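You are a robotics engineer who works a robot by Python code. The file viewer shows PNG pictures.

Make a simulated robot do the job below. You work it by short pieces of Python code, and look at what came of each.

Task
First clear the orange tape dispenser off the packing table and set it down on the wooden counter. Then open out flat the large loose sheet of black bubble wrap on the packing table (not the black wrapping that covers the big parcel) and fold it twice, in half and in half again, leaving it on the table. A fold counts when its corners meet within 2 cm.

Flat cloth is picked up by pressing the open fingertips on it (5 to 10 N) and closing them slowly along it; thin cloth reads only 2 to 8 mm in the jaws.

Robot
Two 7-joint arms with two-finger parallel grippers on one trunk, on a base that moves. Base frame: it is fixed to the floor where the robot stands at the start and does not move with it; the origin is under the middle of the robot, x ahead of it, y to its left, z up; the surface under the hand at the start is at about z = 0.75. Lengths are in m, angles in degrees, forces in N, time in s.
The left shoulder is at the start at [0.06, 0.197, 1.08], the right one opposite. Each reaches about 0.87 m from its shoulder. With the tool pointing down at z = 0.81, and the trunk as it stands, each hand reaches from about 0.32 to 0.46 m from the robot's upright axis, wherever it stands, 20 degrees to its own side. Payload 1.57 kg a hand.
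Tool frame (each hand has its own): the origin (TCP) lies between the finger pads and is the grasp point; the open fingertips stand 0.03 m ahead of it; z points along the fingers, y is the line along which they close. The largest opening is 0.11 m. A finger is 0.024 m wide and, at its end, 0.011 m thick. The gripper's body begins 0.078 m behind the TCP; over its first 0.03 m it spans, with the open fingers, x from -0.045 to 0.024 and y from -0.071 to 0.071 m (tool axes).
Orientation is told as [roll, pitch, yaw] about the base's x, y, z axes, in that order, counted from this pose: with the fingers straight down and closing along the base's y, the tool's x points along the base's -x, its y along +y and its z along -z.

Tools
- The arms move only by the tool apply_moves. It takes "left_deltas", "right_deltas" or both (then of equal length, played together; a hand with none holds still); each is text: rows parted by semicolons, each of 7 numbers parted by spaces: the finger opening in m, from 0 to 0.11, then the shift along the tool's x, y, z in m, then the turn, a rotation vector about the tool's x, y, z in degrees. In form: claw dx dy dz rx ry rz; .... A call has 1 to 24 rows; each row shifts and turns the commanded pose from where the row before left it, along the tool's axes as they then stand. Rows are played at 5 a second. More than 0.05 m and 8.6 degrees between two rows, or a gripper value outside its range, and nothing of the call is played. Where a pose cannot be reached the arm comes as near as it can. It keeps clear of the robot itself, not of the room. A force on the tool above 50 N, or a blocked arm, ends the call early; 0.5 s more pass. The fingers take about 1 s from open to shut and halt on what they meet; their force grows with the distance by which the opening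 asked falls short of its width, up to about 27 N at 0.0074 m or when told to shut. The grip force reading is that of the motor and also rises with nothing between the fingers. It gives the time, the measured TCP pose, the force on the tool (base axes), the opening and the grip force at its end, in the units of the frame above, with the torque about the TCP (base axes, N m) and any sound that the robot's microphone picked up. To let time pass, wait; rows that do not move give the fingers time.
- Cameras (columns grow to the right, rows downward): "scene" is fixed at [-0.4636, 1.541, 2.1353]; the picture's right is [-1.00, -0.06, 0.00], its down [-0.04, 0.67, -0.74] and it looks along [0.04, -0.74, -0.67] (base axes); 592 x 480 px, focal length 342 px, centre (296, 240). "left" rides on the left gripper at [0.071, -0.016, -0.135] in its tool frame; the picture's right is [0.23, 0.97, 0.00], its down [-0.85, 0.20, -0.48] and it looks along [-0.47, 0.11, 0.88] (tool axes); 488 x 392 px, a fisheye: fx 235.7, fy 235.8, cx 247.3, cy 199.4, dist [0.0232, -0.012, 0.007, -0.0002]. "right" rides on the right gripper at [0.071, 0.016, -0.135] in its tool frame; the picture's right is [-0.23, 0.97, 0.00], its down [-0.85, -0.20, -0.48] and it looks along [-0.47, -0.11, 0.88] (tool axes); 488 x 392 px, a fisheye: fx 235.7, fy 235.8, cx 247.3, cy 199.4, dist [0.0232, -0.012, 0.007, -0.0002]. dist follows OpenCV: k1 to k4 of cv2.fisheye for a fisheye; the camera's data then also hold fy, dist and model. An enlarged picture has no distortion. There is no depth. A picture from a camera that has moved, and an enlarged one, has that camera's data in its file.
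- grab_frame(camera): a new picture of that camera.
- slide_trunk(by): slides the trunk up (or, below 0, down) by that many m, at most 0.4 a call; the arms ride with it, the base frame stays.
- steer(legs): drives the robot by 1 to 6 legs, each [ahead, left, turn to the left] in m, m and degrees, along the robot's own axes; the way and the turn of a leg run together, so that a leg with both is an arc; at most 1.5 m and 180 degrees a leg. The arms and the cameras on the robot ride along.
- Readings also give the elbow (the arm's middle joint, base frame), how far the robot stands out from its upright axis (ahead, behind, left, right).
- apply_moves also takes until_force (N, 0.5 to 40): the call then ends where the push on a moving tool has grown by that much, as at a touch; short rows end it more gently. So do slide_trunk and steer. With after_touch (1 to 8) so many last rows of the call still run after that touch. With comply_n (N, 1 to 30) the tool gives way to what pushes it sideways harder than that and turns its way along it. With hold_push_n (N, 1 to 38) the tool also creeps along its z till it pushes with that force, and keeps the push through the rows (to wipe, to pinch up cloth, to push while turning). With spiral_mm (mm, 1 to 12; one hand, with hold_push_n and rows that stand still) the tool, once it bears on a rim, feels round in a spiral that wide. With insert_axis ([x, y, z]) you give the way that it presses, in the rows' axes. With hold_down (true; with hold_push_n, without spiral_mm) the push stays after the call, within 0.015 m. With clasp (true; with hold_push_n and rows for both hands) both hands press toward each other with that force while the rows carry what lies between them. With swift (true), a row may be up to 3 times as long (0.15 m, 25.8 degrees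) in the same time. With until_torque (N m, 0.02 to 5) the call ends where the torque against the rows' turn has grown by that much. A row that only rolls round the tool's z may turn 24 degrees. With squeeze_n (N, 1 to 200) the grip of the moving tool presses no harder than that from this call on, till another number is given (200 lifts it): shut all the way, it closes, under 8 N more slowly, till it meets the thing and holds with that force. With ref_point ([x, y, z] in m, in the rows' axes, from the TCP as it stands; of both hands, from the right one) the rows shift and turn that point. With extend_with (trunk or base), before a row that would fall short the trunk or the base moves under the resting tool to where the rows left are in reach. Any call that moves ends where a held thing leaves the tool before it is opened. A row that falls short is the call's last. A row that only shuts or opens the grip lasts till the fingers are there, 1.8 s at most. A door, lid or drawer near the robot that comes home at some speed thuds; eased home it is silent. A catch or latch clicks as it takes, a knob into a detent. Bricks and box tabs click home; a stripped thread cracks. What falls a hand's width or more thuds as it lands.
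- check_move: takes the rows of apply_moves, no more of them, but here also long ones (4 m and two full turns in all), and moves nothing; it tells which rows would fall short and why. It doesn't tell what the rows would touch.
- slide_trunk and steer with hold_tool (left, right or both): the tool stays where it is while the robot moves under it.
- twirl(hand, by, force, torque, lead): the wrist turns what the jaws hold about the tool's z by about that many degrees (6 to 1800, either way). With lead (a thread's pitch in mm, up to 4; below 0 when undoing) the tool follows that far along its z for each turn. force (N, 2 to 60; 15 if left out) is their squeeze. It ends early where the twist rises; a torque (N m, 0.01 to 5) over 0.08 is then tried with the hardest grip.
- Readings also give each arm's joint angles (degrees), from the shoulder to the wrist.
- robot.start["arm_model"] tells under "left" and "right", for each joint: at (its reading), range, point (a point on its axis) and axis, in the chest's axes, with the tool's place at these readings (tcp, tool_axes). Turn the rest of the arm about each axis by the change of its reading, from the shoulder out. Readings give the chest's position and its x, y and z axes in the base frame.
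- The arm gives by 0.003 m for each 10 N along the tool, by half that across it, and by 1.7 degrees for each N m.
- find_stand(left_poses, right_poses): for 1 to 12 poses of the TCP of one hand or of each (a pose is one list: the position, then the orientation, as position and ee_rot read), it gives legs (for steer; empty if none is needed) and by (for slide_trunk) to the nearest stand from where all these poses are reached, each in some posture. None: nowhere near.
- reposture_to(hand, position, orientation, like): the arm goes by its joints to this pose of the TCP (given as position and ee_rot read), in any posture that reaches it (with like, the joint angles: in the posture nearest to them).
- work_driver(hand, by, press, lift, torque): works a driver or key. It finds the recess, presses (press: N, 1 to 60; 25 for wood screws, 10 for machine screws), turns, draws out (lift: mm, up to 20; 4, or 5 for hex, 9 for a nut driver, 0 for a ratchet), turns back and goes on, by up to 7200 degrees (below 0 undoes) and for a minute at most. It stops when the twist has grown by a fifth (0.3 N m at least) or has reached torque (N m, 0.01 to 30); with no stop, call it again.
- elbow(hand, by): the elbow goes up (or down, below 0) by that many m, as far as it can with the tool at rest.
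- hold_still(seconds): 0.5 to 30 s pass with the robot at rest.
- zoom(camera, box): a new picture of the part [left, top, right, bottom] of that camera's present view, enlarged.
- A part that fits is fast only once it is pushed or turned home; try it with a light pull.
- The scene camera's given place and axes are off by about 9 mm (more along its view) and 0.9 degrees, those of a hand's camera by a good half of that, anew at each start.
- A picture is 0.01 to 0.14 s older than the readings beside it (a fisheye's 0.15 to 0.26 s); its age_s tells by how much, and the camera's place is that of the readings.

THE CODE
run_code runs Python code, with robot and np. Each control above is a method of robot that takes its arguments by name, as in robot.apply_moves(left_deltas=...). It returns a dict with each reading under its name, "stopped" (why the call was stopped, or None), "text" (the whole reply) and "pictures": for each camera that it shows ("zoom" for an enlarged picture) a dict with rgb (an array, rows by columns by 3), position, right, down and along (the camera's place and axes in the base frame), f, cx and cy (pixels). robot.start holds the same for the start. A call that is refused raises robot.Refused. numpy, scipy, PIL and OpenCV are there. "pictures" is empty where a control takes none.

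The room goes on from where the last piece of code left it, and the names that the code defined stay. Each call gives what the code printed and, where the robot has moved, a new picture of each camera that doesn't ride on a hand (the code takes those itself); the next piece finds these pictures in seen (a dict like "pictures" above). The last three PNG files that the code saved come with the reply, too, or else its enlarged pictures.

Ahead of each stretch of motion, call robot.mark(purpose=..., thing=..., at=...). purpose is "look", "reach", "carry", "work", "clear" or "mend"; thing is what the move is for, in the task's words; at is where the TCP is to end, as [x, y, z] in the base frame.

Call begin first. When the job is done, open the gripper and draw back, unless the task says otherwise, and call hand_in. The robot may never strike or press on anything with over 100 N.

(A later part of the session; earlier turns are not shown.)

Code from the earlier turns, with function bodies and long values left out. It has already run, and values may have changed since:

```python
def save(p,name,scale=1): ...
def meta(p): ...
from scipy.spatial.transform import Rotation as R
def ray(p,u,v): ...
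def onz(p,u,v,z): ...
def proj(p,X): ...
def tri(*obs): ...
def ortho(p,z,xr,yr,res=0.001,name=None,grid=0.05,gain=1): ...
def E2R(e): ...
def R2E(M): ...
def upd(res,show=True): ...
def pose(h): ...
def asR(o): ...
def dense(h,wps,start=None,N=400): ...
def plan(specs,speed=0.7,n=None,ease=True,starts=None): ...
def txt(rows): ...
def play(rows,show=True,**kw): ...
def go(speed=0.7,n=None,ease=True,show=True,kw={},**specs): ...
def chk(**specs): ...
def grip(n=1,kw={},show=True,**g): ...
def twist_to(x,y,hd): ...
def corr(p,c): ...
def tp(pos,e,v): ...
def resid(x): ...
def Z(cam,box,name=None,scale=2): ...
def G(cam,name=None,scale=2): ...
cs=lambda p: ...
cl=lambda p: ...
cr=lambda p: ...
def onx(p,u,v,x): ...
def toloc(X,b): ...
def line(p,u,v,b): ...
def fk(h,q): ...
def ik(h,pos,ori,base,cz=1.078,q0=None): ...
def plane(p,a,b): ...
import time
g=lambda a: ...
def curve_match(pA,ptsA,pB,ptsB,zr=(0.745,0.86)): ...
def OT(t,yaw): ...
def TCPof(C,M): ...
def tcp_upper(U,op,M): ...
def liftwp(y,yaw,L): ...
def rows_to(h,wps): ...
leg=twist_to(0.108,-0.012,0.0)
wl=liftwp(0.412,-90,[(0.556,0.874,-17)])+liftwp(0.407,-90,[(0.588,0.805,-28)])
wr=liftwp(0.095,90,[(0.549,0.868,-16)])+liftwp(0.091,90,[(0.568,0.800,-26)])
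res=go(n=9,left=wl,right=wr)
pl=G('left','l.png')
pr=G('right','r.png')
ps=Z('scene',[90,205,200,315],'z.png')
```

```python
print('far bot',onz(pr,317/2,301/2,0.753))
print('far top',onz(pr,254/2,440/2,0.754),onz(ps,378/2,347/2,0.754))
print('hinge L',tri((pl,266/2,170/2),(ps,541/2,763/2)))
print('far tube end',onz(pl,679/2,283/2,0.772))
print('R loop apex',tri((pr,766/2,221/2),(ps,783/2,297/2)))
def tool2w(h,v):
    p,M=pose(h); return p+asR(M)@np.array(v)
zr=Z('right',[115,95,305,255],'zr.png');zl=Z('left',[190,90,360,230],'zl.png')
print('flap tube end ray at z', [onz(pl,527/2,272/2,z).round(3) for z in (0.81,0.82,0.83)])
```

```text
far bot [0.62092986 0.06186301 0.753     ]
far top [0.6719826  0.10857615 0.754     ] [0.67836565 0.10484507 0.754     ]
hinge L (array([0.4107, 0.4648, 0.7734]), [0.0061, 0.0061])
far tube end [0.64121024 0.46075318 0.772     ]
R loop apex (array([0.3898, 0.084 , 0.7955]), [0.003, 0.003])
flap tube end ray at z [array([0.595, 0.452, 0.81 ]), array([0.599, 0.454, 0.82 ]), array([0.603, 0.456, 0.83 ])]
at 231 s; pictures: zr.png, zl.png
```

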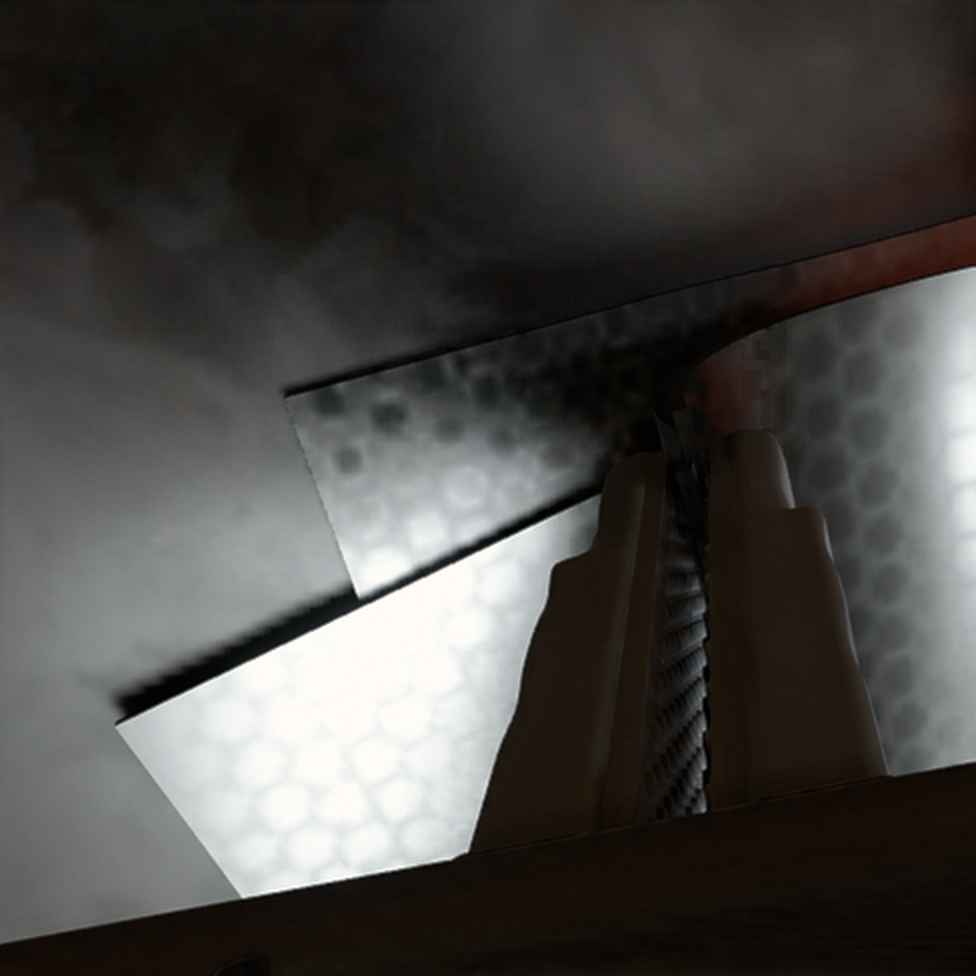

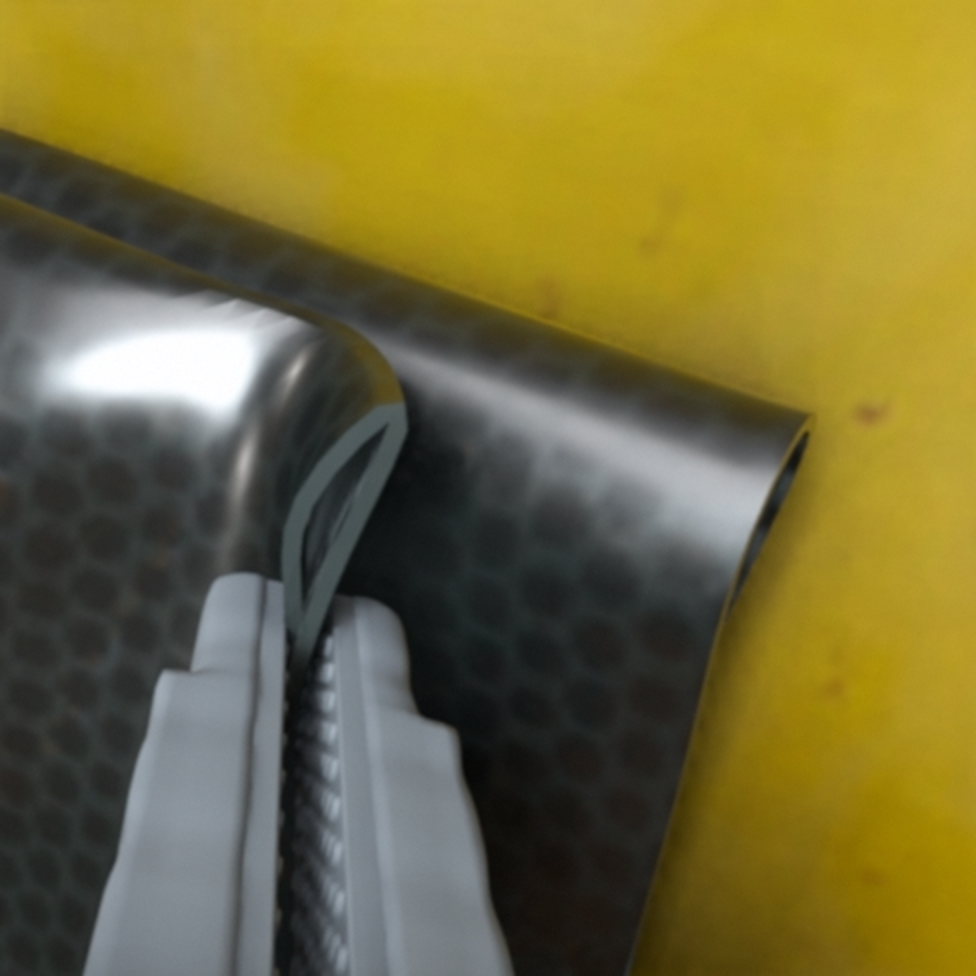

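```python
def OT2(t,lean,yaw): return R.from_euler('x',lean,degrees=True).as_matrix()@OT(t,yaw)
def tips(h): return tool2w(h,[0,0,0.03])
def wp(C,M,g=0.0): return (TCPof(C,M),M,g)
MRp=OT2(-30,12,90); MLp=OT(-30,-90)
wl=[wp([0.586,0.393,0.797],MLp)]; wr=[wp([0.543,0.075,0.777],MRp)]
chk(left=wl,right=wr)
robot.mark(purpose="mend", thing="bubble wrap: pin the lowest layer so that the slipped second layer can be pushed back", at=list(TCPof([0.543,0.075,0.76],MRp)))
res=go(n=6,left=wl,right=wr)
time.sleep(0.6)
pl=G('left','l.png'); pr=G('right','r.png'); ps=Z('scene',[90,205,200,315],'z.png')
print(tips('left'),tips('right'))
```

```text
every row is in reach
t 233.7 stopped: None
  left [0.5999, 0.3921, 0.8232] [-30.0, -0.3, -90.2] F [-1.2, -1.7, -0.3] op 0.0055 gf 26.8 q [26.1, 69.1, 13.6, 51.6, -21.3, 89.8, -102.4]
  right [0.5552, 0.0715, 0.8022] [30.1, -11.9, 90.1] F [0.3, 2.0, 0.6] op 0.005 gf 27.0 q [3.1, 80.1, 59.6, 64.9, -35.4, 79.1, -48.0]
  base [0.1089, -0.0063, 0.1] chest [0.1115, -0.007, 1.08]
   ["left joints allow a turn about the tool's z of: [80.0, -300.0]", "right joints allow a turn about the tool's z of: [250.0, -130.0]", 'stops so far: 1']
[0.58489962 0.39201633 0.79721959] [0.54014536 0.07682567 0.77680325]
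at 234 s; pictures: scene, l.png, r.png, z.png
```

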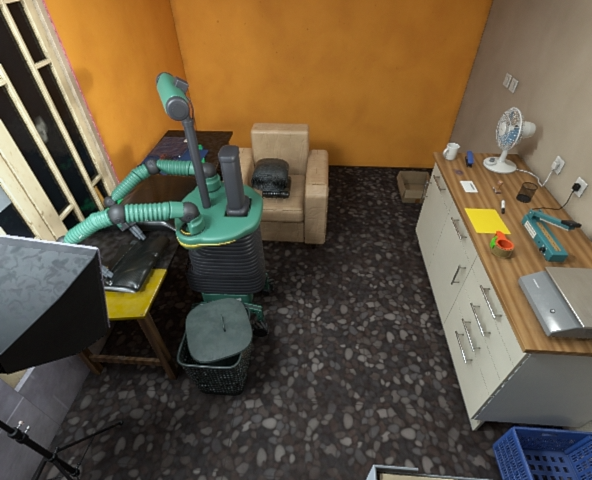

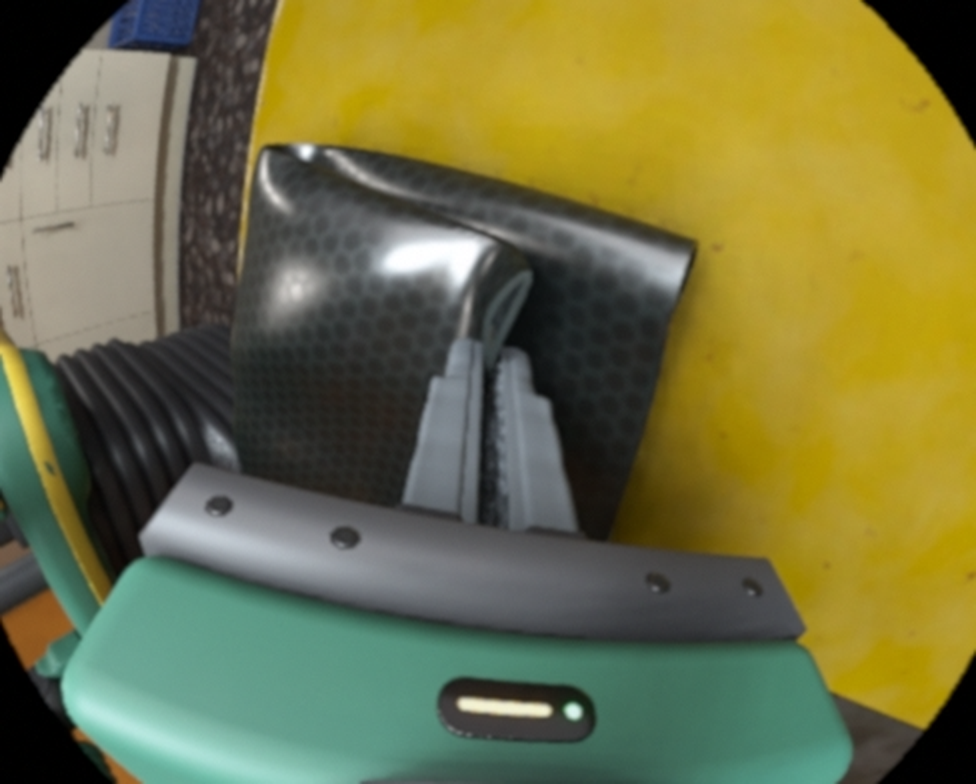

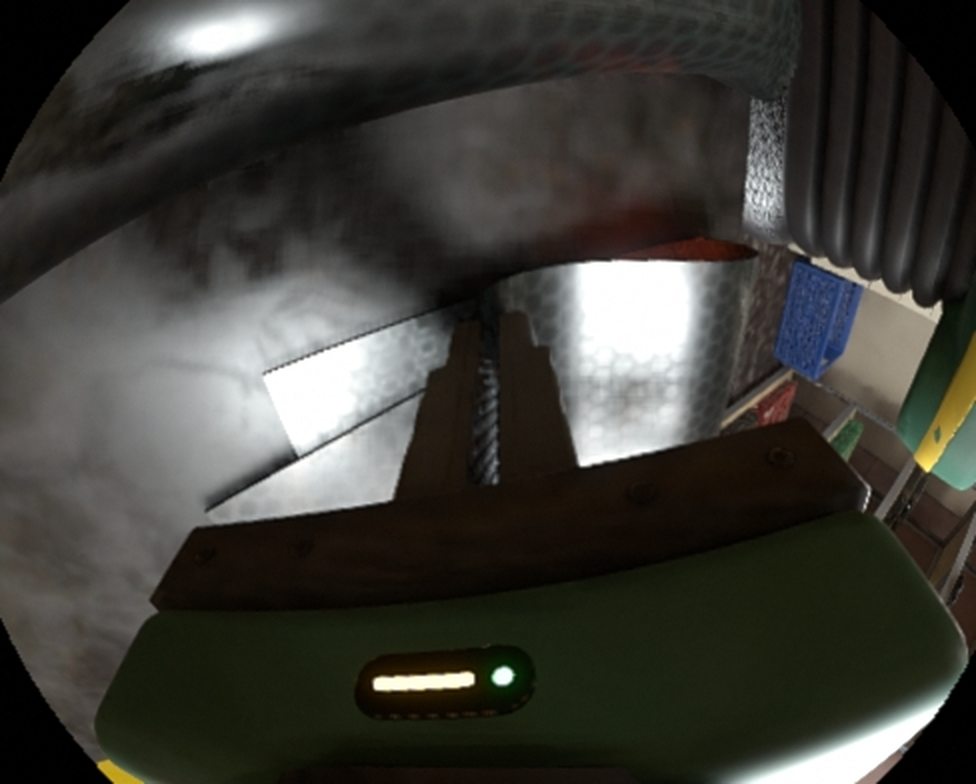

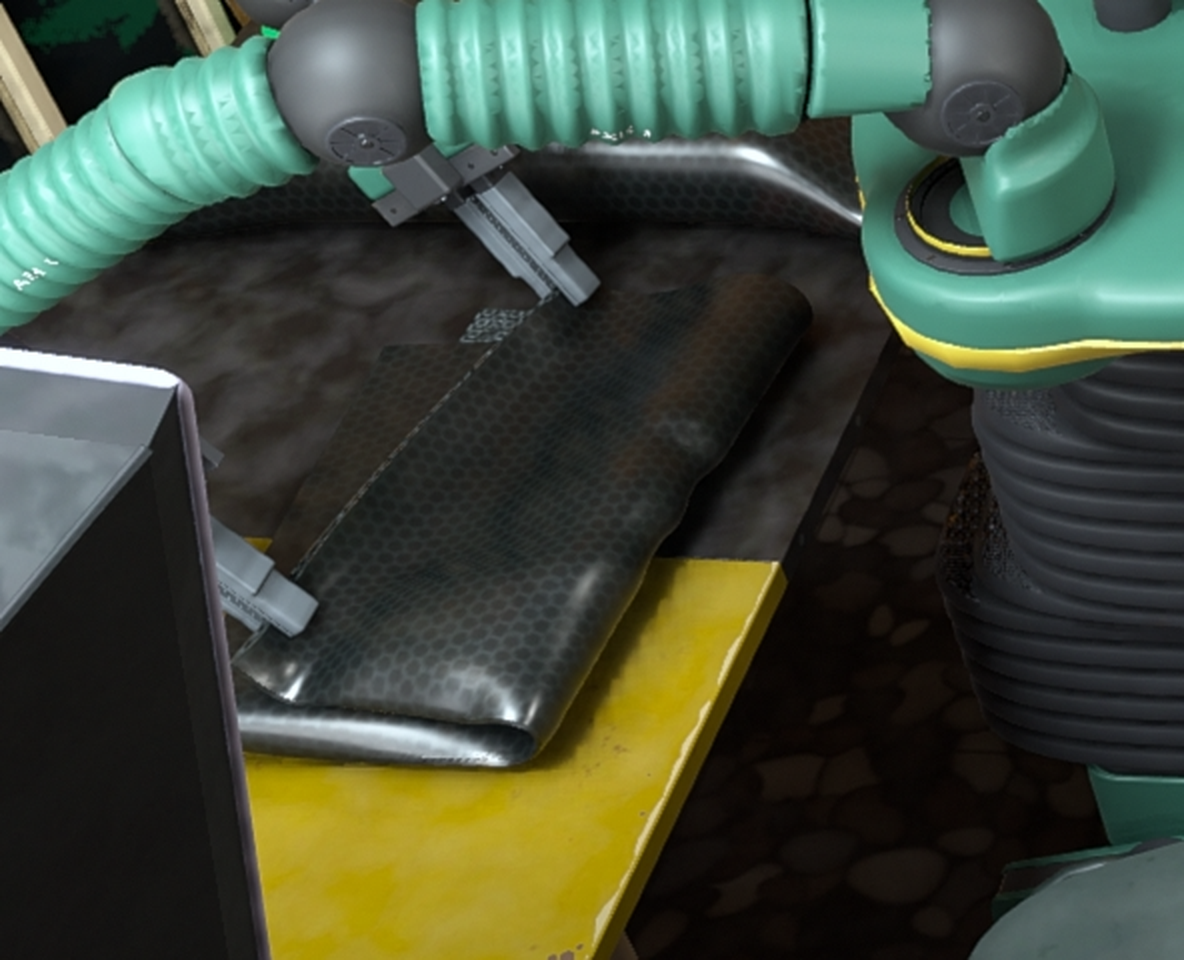

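```python
print('L1',onz(pr,264/2,375/2,0.753),onz(pr,455/2,305/2,0.753))
print('L2',onz(pr,206/2,511/2,0.754),onz(pr,425/2,390/2,0.757))
C=tips('right'); CL=tips('left')
res=go(n=6,ease=False,kw=dict(until_force=8),right=[wp([0.542,0.0745,0.752],MRp)],left=[wp([0.585,0.388,0.790],MLp)])
print(tips('left'),tips('right'))
time.sleep(0.5)
pr=G('right','r.png'); zr=Z('right',[90,110,300,270],'zr.png')
```

```text
L1 [0.61982987 0.06244404 0.753     ] [0.5409564 0.0671603 0.753    ]
L2 [0.66946596 0.10652653 0.754     ] [0.56332207 0.09680583 0.757     ]
t 235.5 stopped: stopped in row 6 (right hand): the force on the tool changed by as much as was asked; the commanded pose now lies on the row's line, as far along as the tool got
  left [0.5993, 0.3888, 0.8187] [-30.0, -0.3, -90.1] F [0.5, -1.0, -0.8] op 0.0054 gf 27.2 q [25.9, 69.3, 13.6, 52.3, -21.3, 89.1, -101.9]
  right [0.5578, 0.0697, 0.7884] [30.2, -12.0, 89.9] F [-0.7, 1.1, 2.1] op 0.0053 gf 27.1 q [2.6, 81.8, 58.5, 63.3, -35.5, 78.6, -49.3]
  base [0.1088, -0.0063, 0.1] chest [0.111, -0.007, 1.0799]
   ["left joints allow a turn about the tool's z of: [80.0, -300.0]", "right joints allow a turn about the tool's z of: [250.0, -130.0]", 'stops so far: 1', "stopped in row 6 (right hand): the force on the tool changed by as much as was asked; the commanded pose now lies on the row's line, as far along as the tool got"]
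[0.58429979 0.38869015 0.79271959] [0.54271883 0.07511711 0.76303835]
at 235 s; pictures: scene, r.png, zr.png
```

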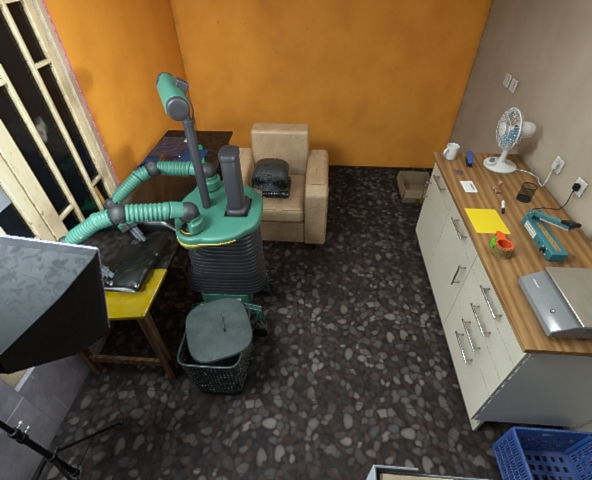

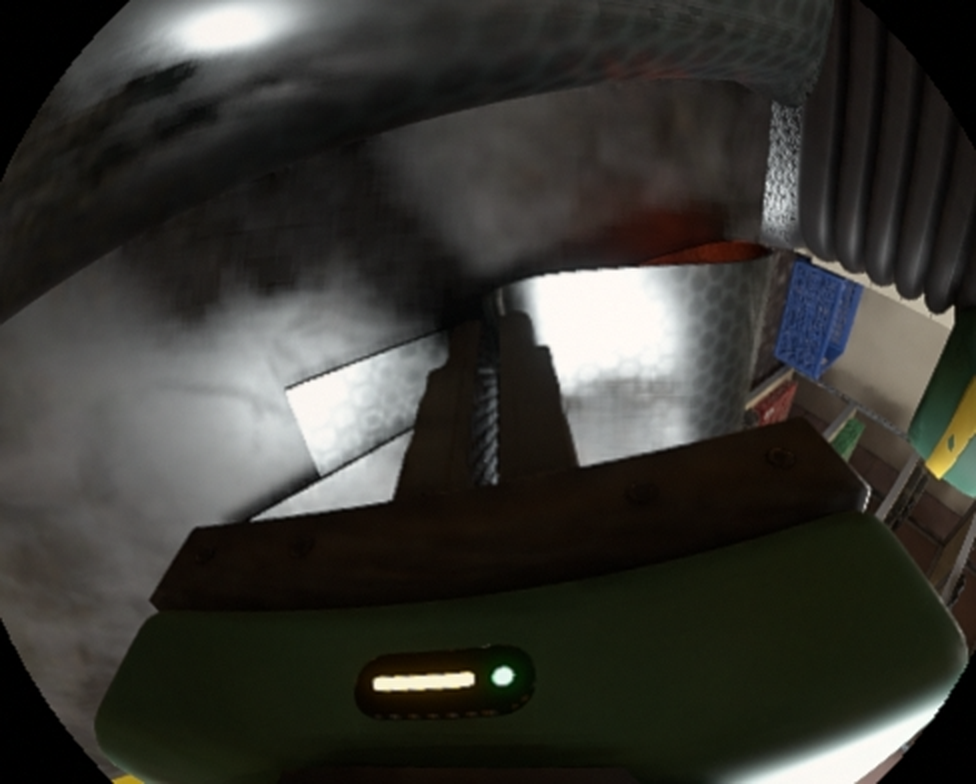

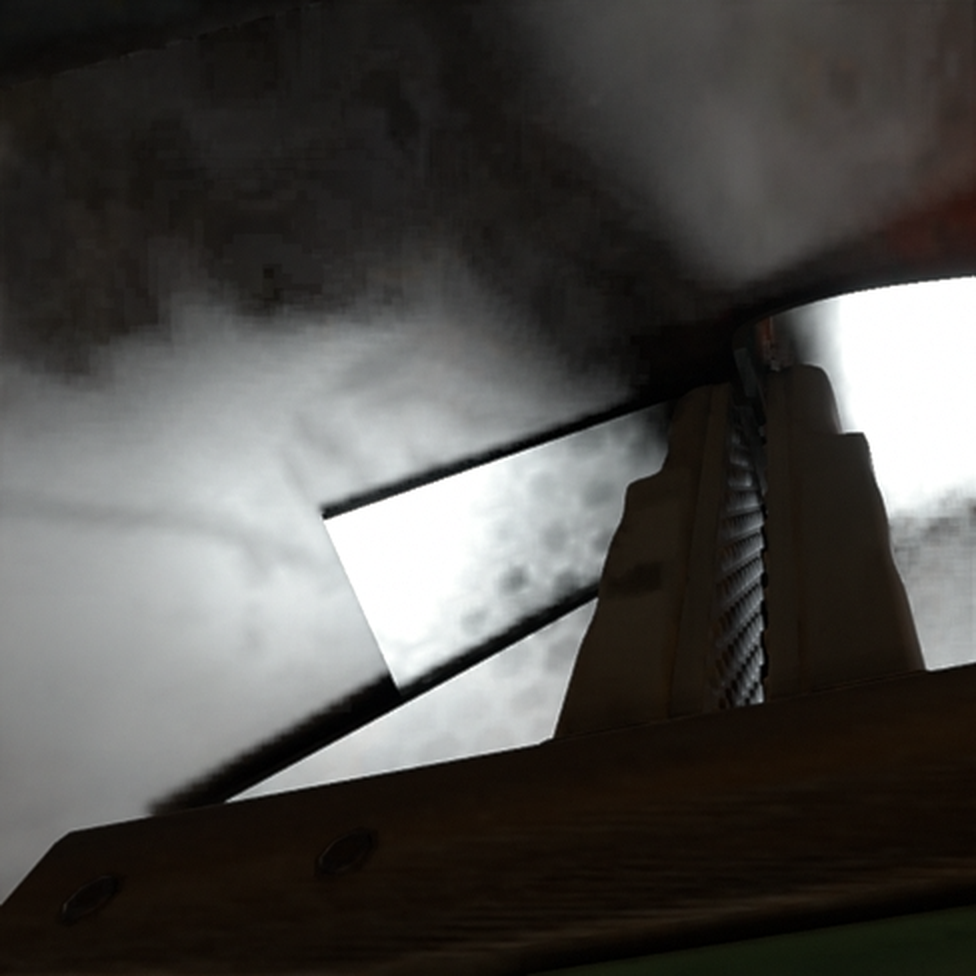

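```python
CR=tips('right'); CL=tips('left')
MLk=OT(10,-90)
wl=[wp(CL+[0.006,0,0.004],MLp,0.028),wp(CL+[0.032,0,0.045],OT(-26,-90),0.036),wp([0.665,0.29,0.845],OT(-5,-90),0.015),wp([0.688,0.198,0.785],MLk,0.0)]
Rz=wp(CR+[0,0,-0.0025],MRp)
wr=[Rz]*4
chk(left=wl,right=wr)
robot.mark(purpose="mend", thing="bubble wrap: let go of the folded end and reach behind the slipped second layer", at=list(TCPof([0.688,0.198,0.785],MLk)))
r1=plan(dict(left=wl[:1],right=wr[:1]),n=2,ease=False)
res=play(r1,show=True)
if not res['stopped']:
    res=go(speed=0.65,left=wl[1:])
time.sleep(0.6)
pl=G('left','l.png'); pr=G('right','r.png'); ps=Z('scene',[90,205,200,315],'z.png')
print(tips('left'),tips('right'))
```

```text
every row is in reach
t 236.3 stopped: None
  left [0.6056, 0.3892, 0.8216] [-30.1, 0.3, -90.1] F [0.1, -0.6, 0.3] op 0.0285 gf 0.0 q [25.1, 70.4, 13.4, 49.0, -21.4, 91.0, -102.0]
  right [0.5576, 0.0678, 0.788] [30.0, -12.1, 90.1] F [0.4, 0.8, 7.9] op 0.0053 gf 27.0 q [2.7, 81.7, 58.5, 63.6, -35.6, 78.2, -49.3]
  base [0.1089, -0.0063, 0.1] chest [0.1106, -0.0087, 1.0783]
   ["left joints allow a turn about the tool's z of: [80.0, -300.0]", "right joints allow a turn about the tool's z of: [250.0, -130.0]", 'stops so far: 1']
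t 238.7 stopped: None
  left [0.6839, 0.198, 0.8141] [9.6, 0.1, -89.6] F [-0.5, 0.6, 0.0] op 0.0002 gf 21.1 q [12.3, 47.0, 15.6, 94.3, -21.6, 31.5, -74.6]
  right [0.5578, 0.0675, 0.788] [30.0, -12.2, 90.1] F [-1.3, 1.4, 6.5] op 0.0053 gf 27.3 q [2.6, 81.8, 58.5, 63.5, -35.6, 78.2, -49.3]
  base [0.1089, -0.0063, 0.1] chest [0.1116, -0.0091, 1.0801]
   ["left joints allow a turn about the tool's z of: [120.0, -280.0]", 'stops so far: 1']
[0.68890258 0.19808655 0.78452016] [0.54279044 0.07296419 0.76260599]
at 239 s; pictures: scene, l.png, r.png, z.png
```

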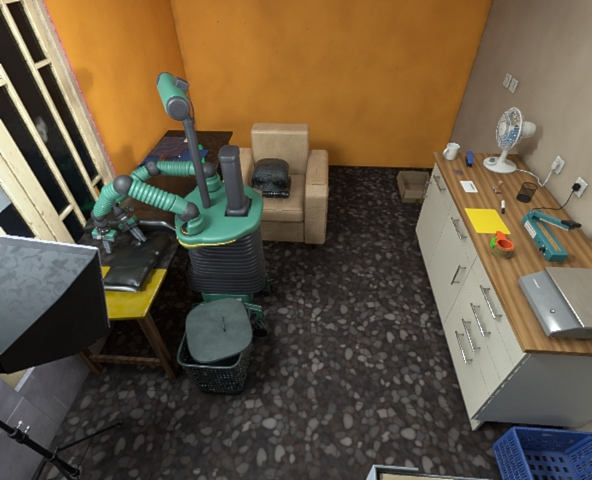

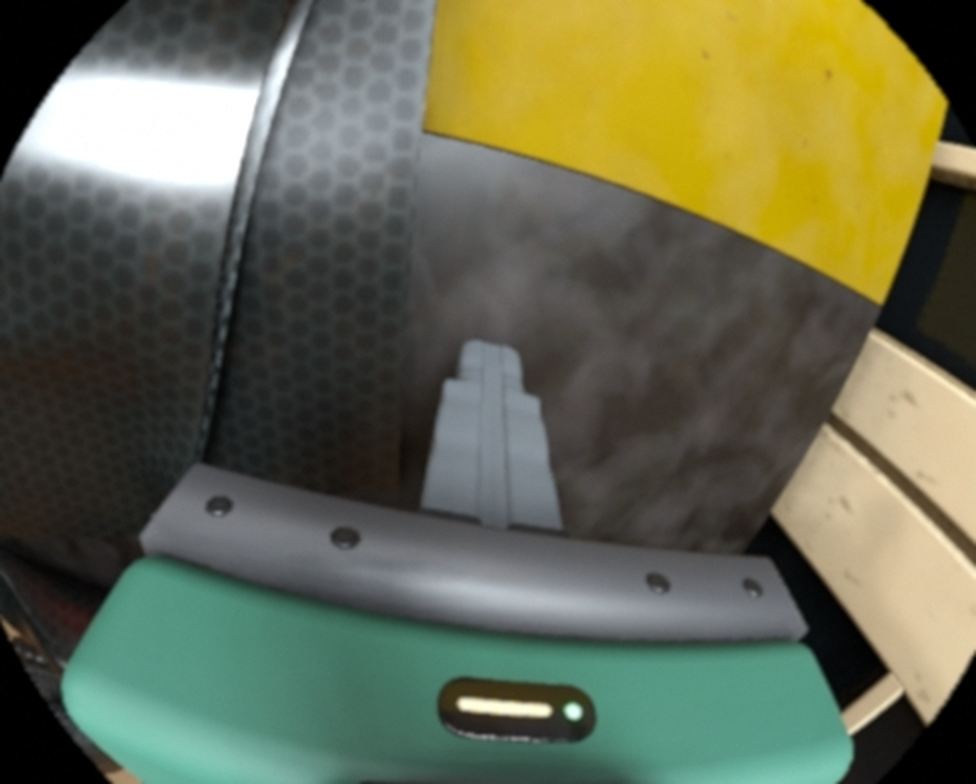

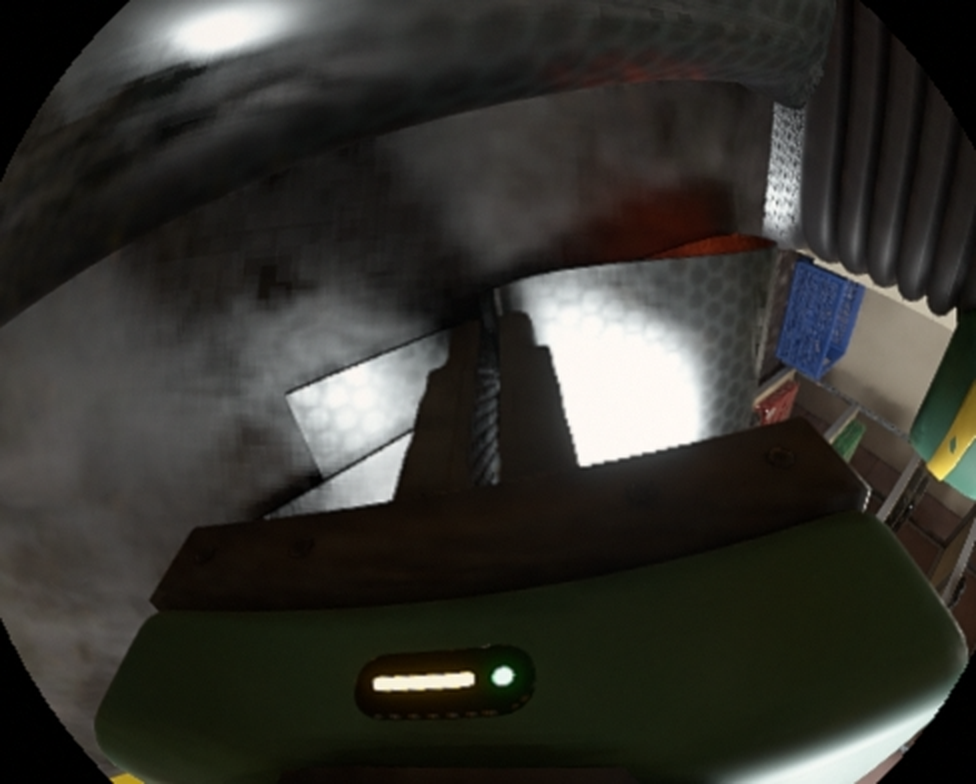

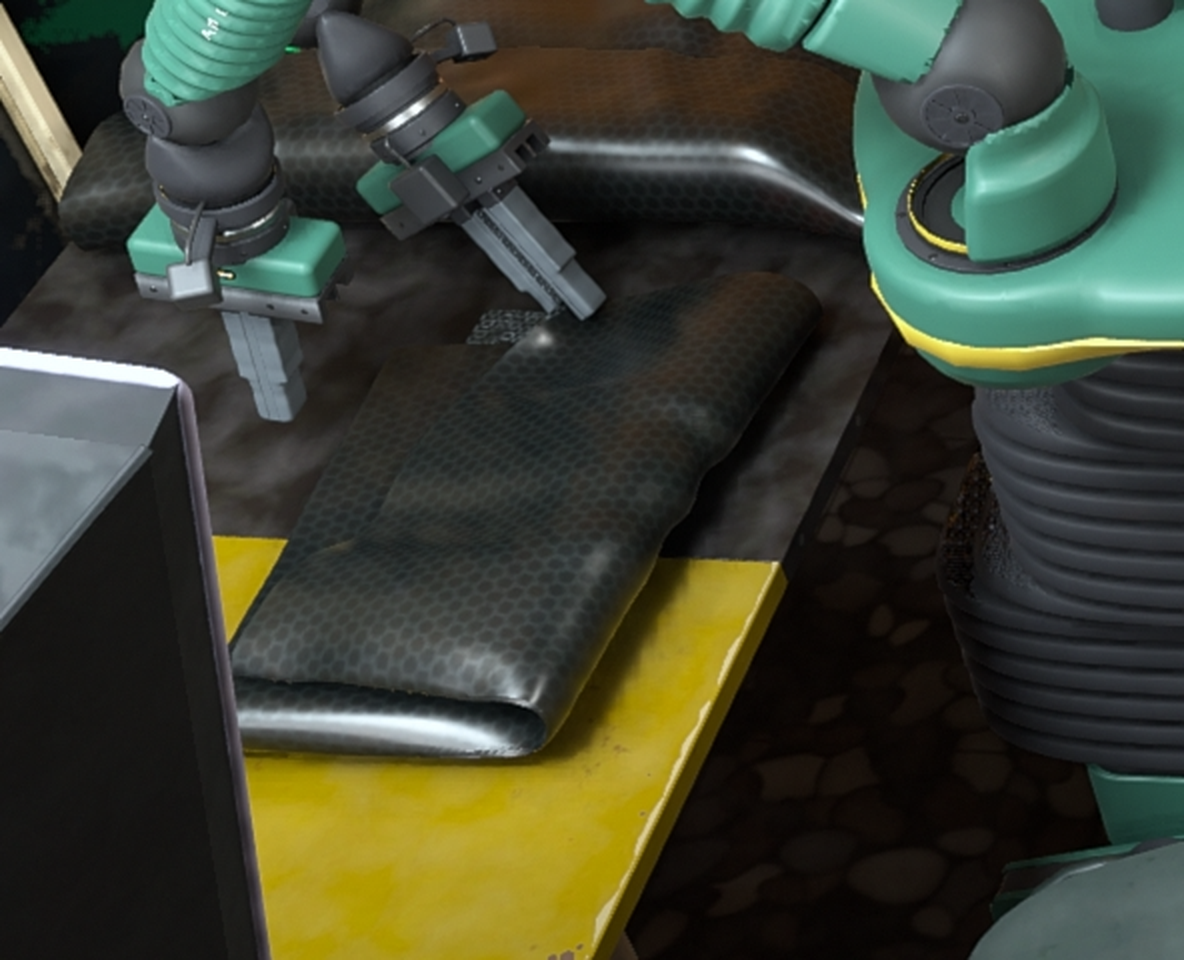

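```python
zl=Z('left',[140,100,290,250],'zl.png')
for u,v in [(423,130),(411,250),(404,350),(399,480)]: print(onz(pl,u/2,v/2,0.756).round(4),onz(pl,u/2,v/2,0.766).round(4))
print(tri((pl,423/2,130/2),(ps,288/2,541/2)))
print('L2',onz(ps,386/2,346/2,0.755),'L1',onz(pr,286/2,394/2,0.753),onz(ps,484/2,311/2,0.753))
zs=Z('scene',[108,228,150,268],'zs.png')
```

```text
[0.6514 0.2804 0.756 ] [0.6512 0.2799 0.766 ]
[0.656  0.2332 0.756 ] [0.6555 0.2352 0.766 ]
[0.6603 0.1898 0.756 ] [0.6596 0.1942 0.766 ]
[0.6673 0.1184 0.756 ] [0.6663 0.1266 0.766 ]
(array([0.6545, 0.283 , 0.753 ]), [0.0039, 0.0039])
L2 [0.67246494 0.10466694 0.755     ] L1 [0.61726884 0.06195334 0.753     ] [0.62110617 0.06464074 0.753     ]
at 239 s; pictures: zl.png, zs.png
```

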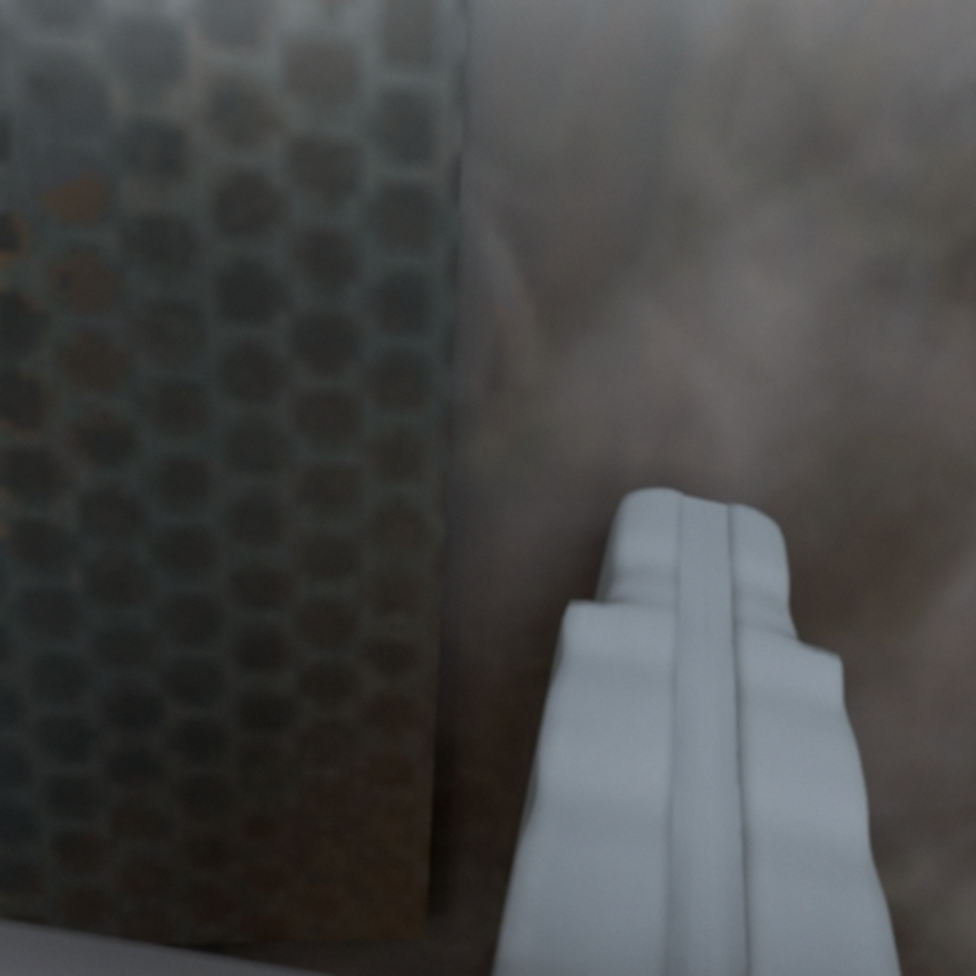

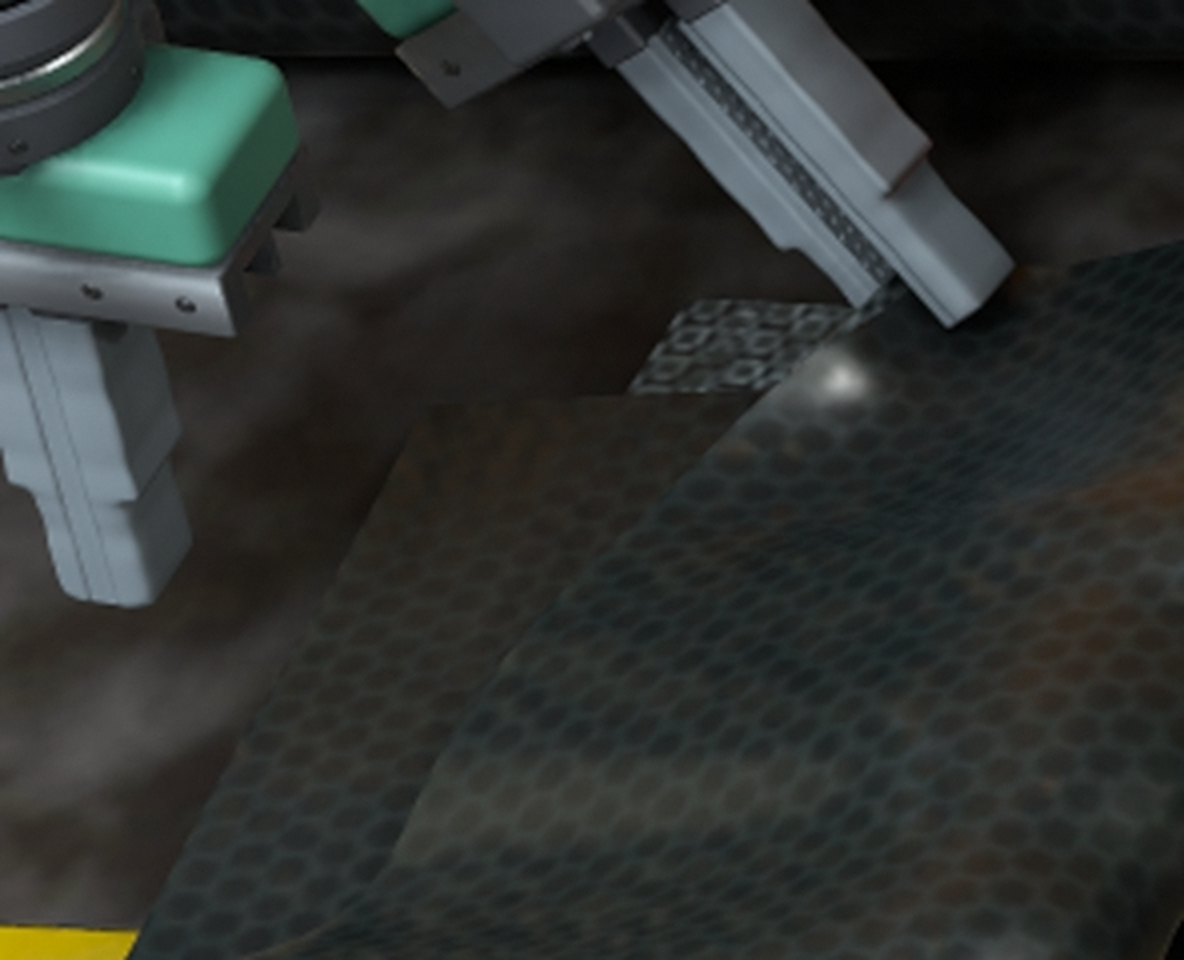

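```python
robot.mark(purpose="mend", thing="bubble wrap: push the slipped second layer back over the lowest one", at=list(TCPof([0.633,0.163,0.751],MLk)))
chk(left=[wp([0.678,0.192,0.751],MLk),wp([0.630,0.160,0.751],MLk)])
res=go(n=3,left=[wp([0.679,0.193,0.757],MLk)],show=False)
res=go(n=3,ease=False,kw=dict(until_force=2.5),left=[wp([0.677,0.192,0.747],MLk)])
CL=tips('left'); print(CL)
if res['stopped'] and 'left' in res['stopped']:
    zt=CL[2]
    res=go(n=6,ease=False,left=[wp([0.670,0.189,zt],MLk),wp([0.646,0.172,zt],MLk)])
    time.sleep(0.6)
    pl=G('left','l.png'); pr=G('right','r.png'); ps=Z('scene',[90,205,200,315],'z.png')
    print(tips('left'),tips('right'))
```

```text
every row is in reach
t 241.5 stopped: stopped in row 3 (left hand): the force on the tool changed by as much as was asked; the commanded pose now lies on the row's line, as far along as the tool got
  left [0.673, 0.193, 0.781] [10.0, -0.1, -90.2] F [-1.6, -0.7, 1.2] op 0.0002 gf 21.1 q [10.7, 49.5, 13.5, 97.3, -23.2, 25.4, -72.7]
  right [0.5575, 0.0671, 0.7893] [30.1, -12.1, 89.9] F [0.4, 1.1, 2.1] op 0.0053 gf 27.0 q [2.7, 81.7, 58.5, 63.6, -35.5, 78.4, -49.3]
  base [0.1088, -0.0063, 0.1] chest [0.1114, -0.0088, 1.0799]
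   ["left joints allow a turn about the tool's z of: [130.0, -260.0]", 'stops so far: 1', "stopped in row 3 (left hand): the force on the tool changed by as much as was asked; the commanded pose now lies on the row's line, as far along as the tool got"]
[0.67820923 0.19293025 0.75145581]
t 243.1 stopped: None
  left [0.642, 0.1709, 0.7816] [10.3, 0.1, -89.8] F [2.3, 2.1, 2.4] op 0.0002 gf 20.8 q [6.5, 45.6, 11.0, 105.6, -23.6, 20.4, -67.7]
  right [0.5576, 0.0675, 0.7894] [30.1, -12.1, 89.9] F [0.4, 0.2, 2.9] op 0.0053 gf 26.6 q [2.7, 81.7, 58.5, 63.6, -35.5, 78.3, -49.2]
  base [0.1089, -0.0063, 0.1] chest [0.1117, -0.0089, 1.08]
   ["left joints allow a turn about the tool's z of: [140.0, -230.0]", 'stops so far: 1']
[0.64736385 0.17097024 0.75208349] [0.5425642  0.0729668  0.76402208]
at 243 s; pictures: scene, l.png, r.png, z.png
```

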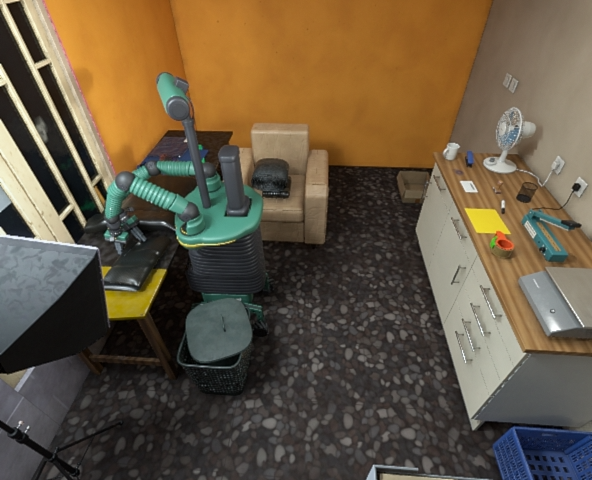

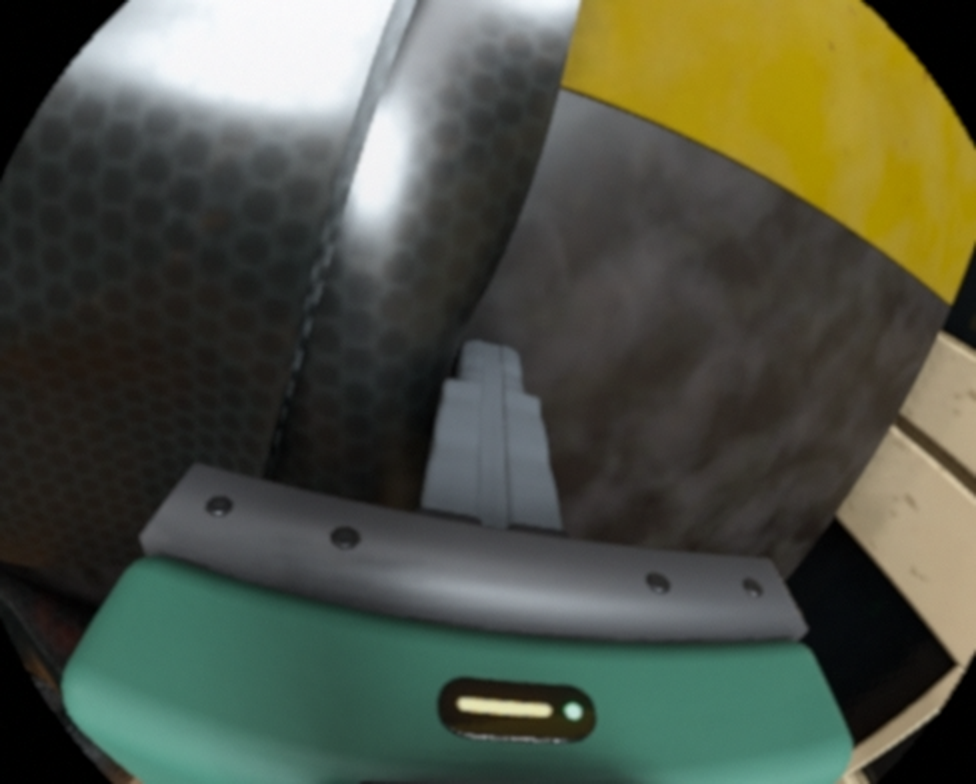

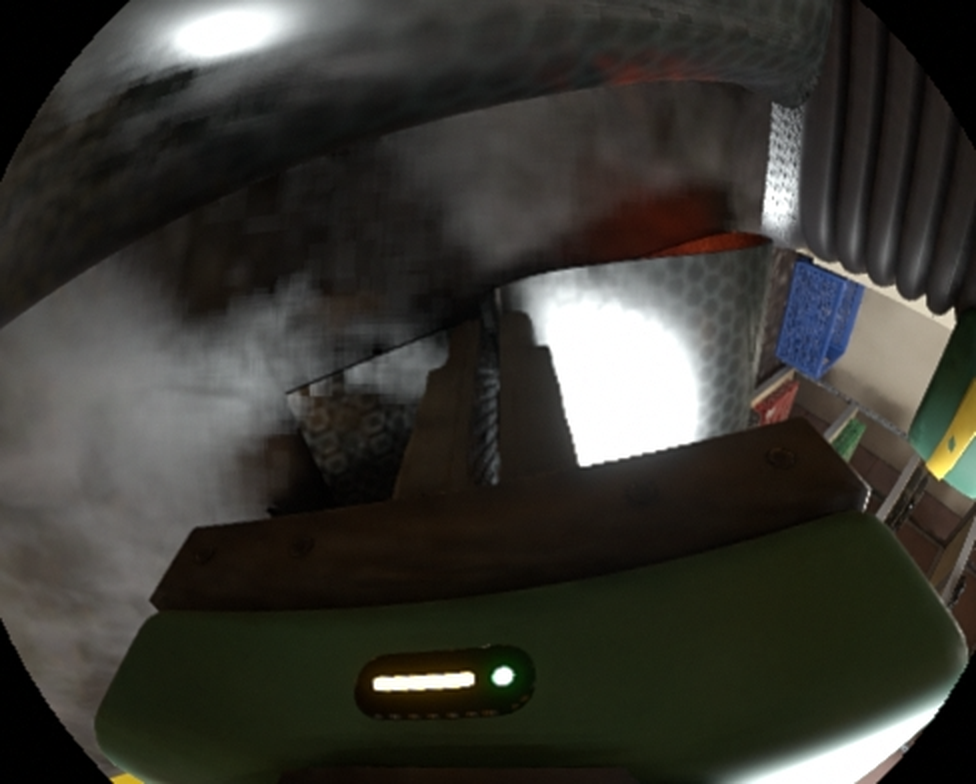

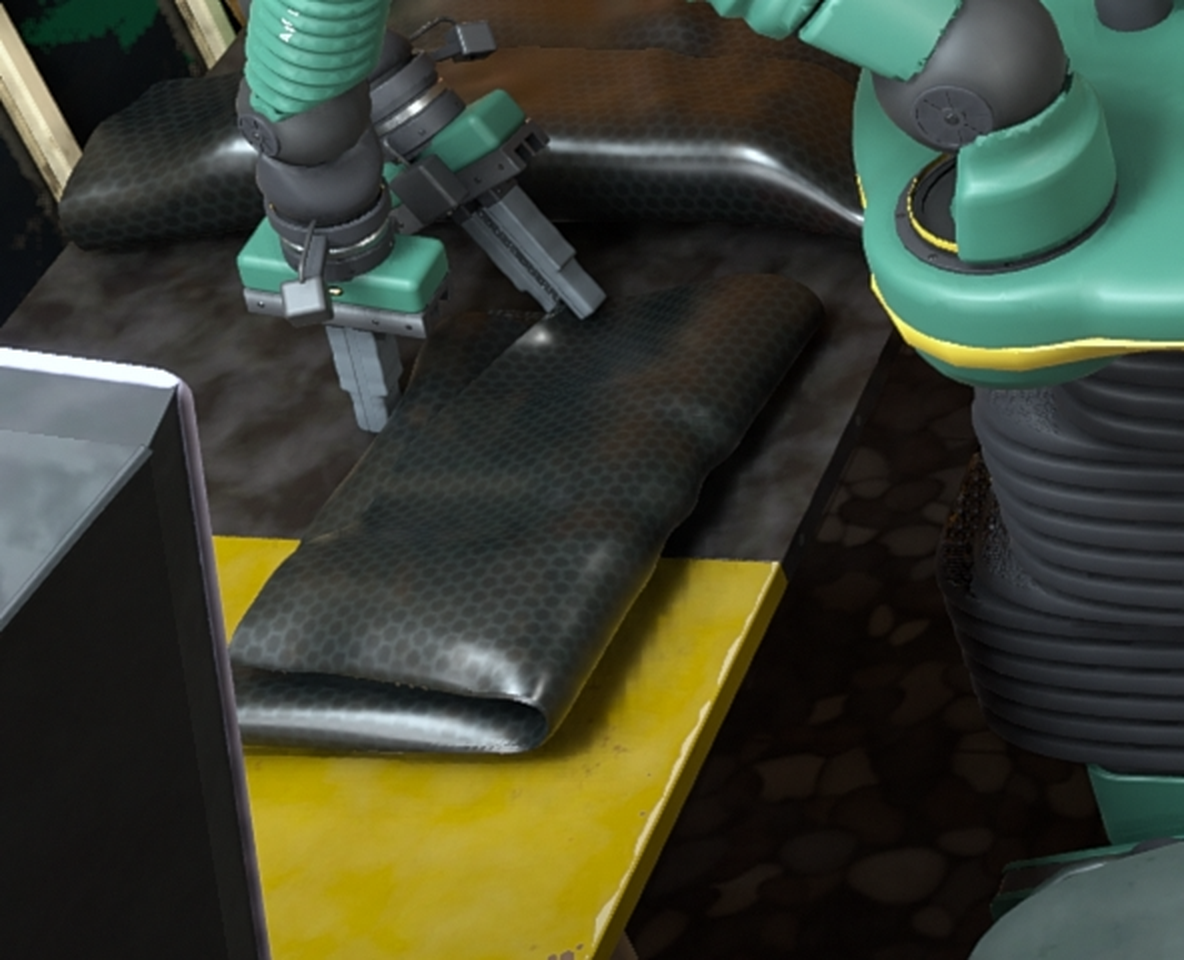

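```python
zs=Z('scene',[112,226,154,270],'zs.png'); zr=Z('right',[110,130,290,270],'zr.png'); zl=Z('left',[100,20,340,260],'zl.png')
```

```text
at 243 s; pictures: zs.png, zr.png, zl.png
```

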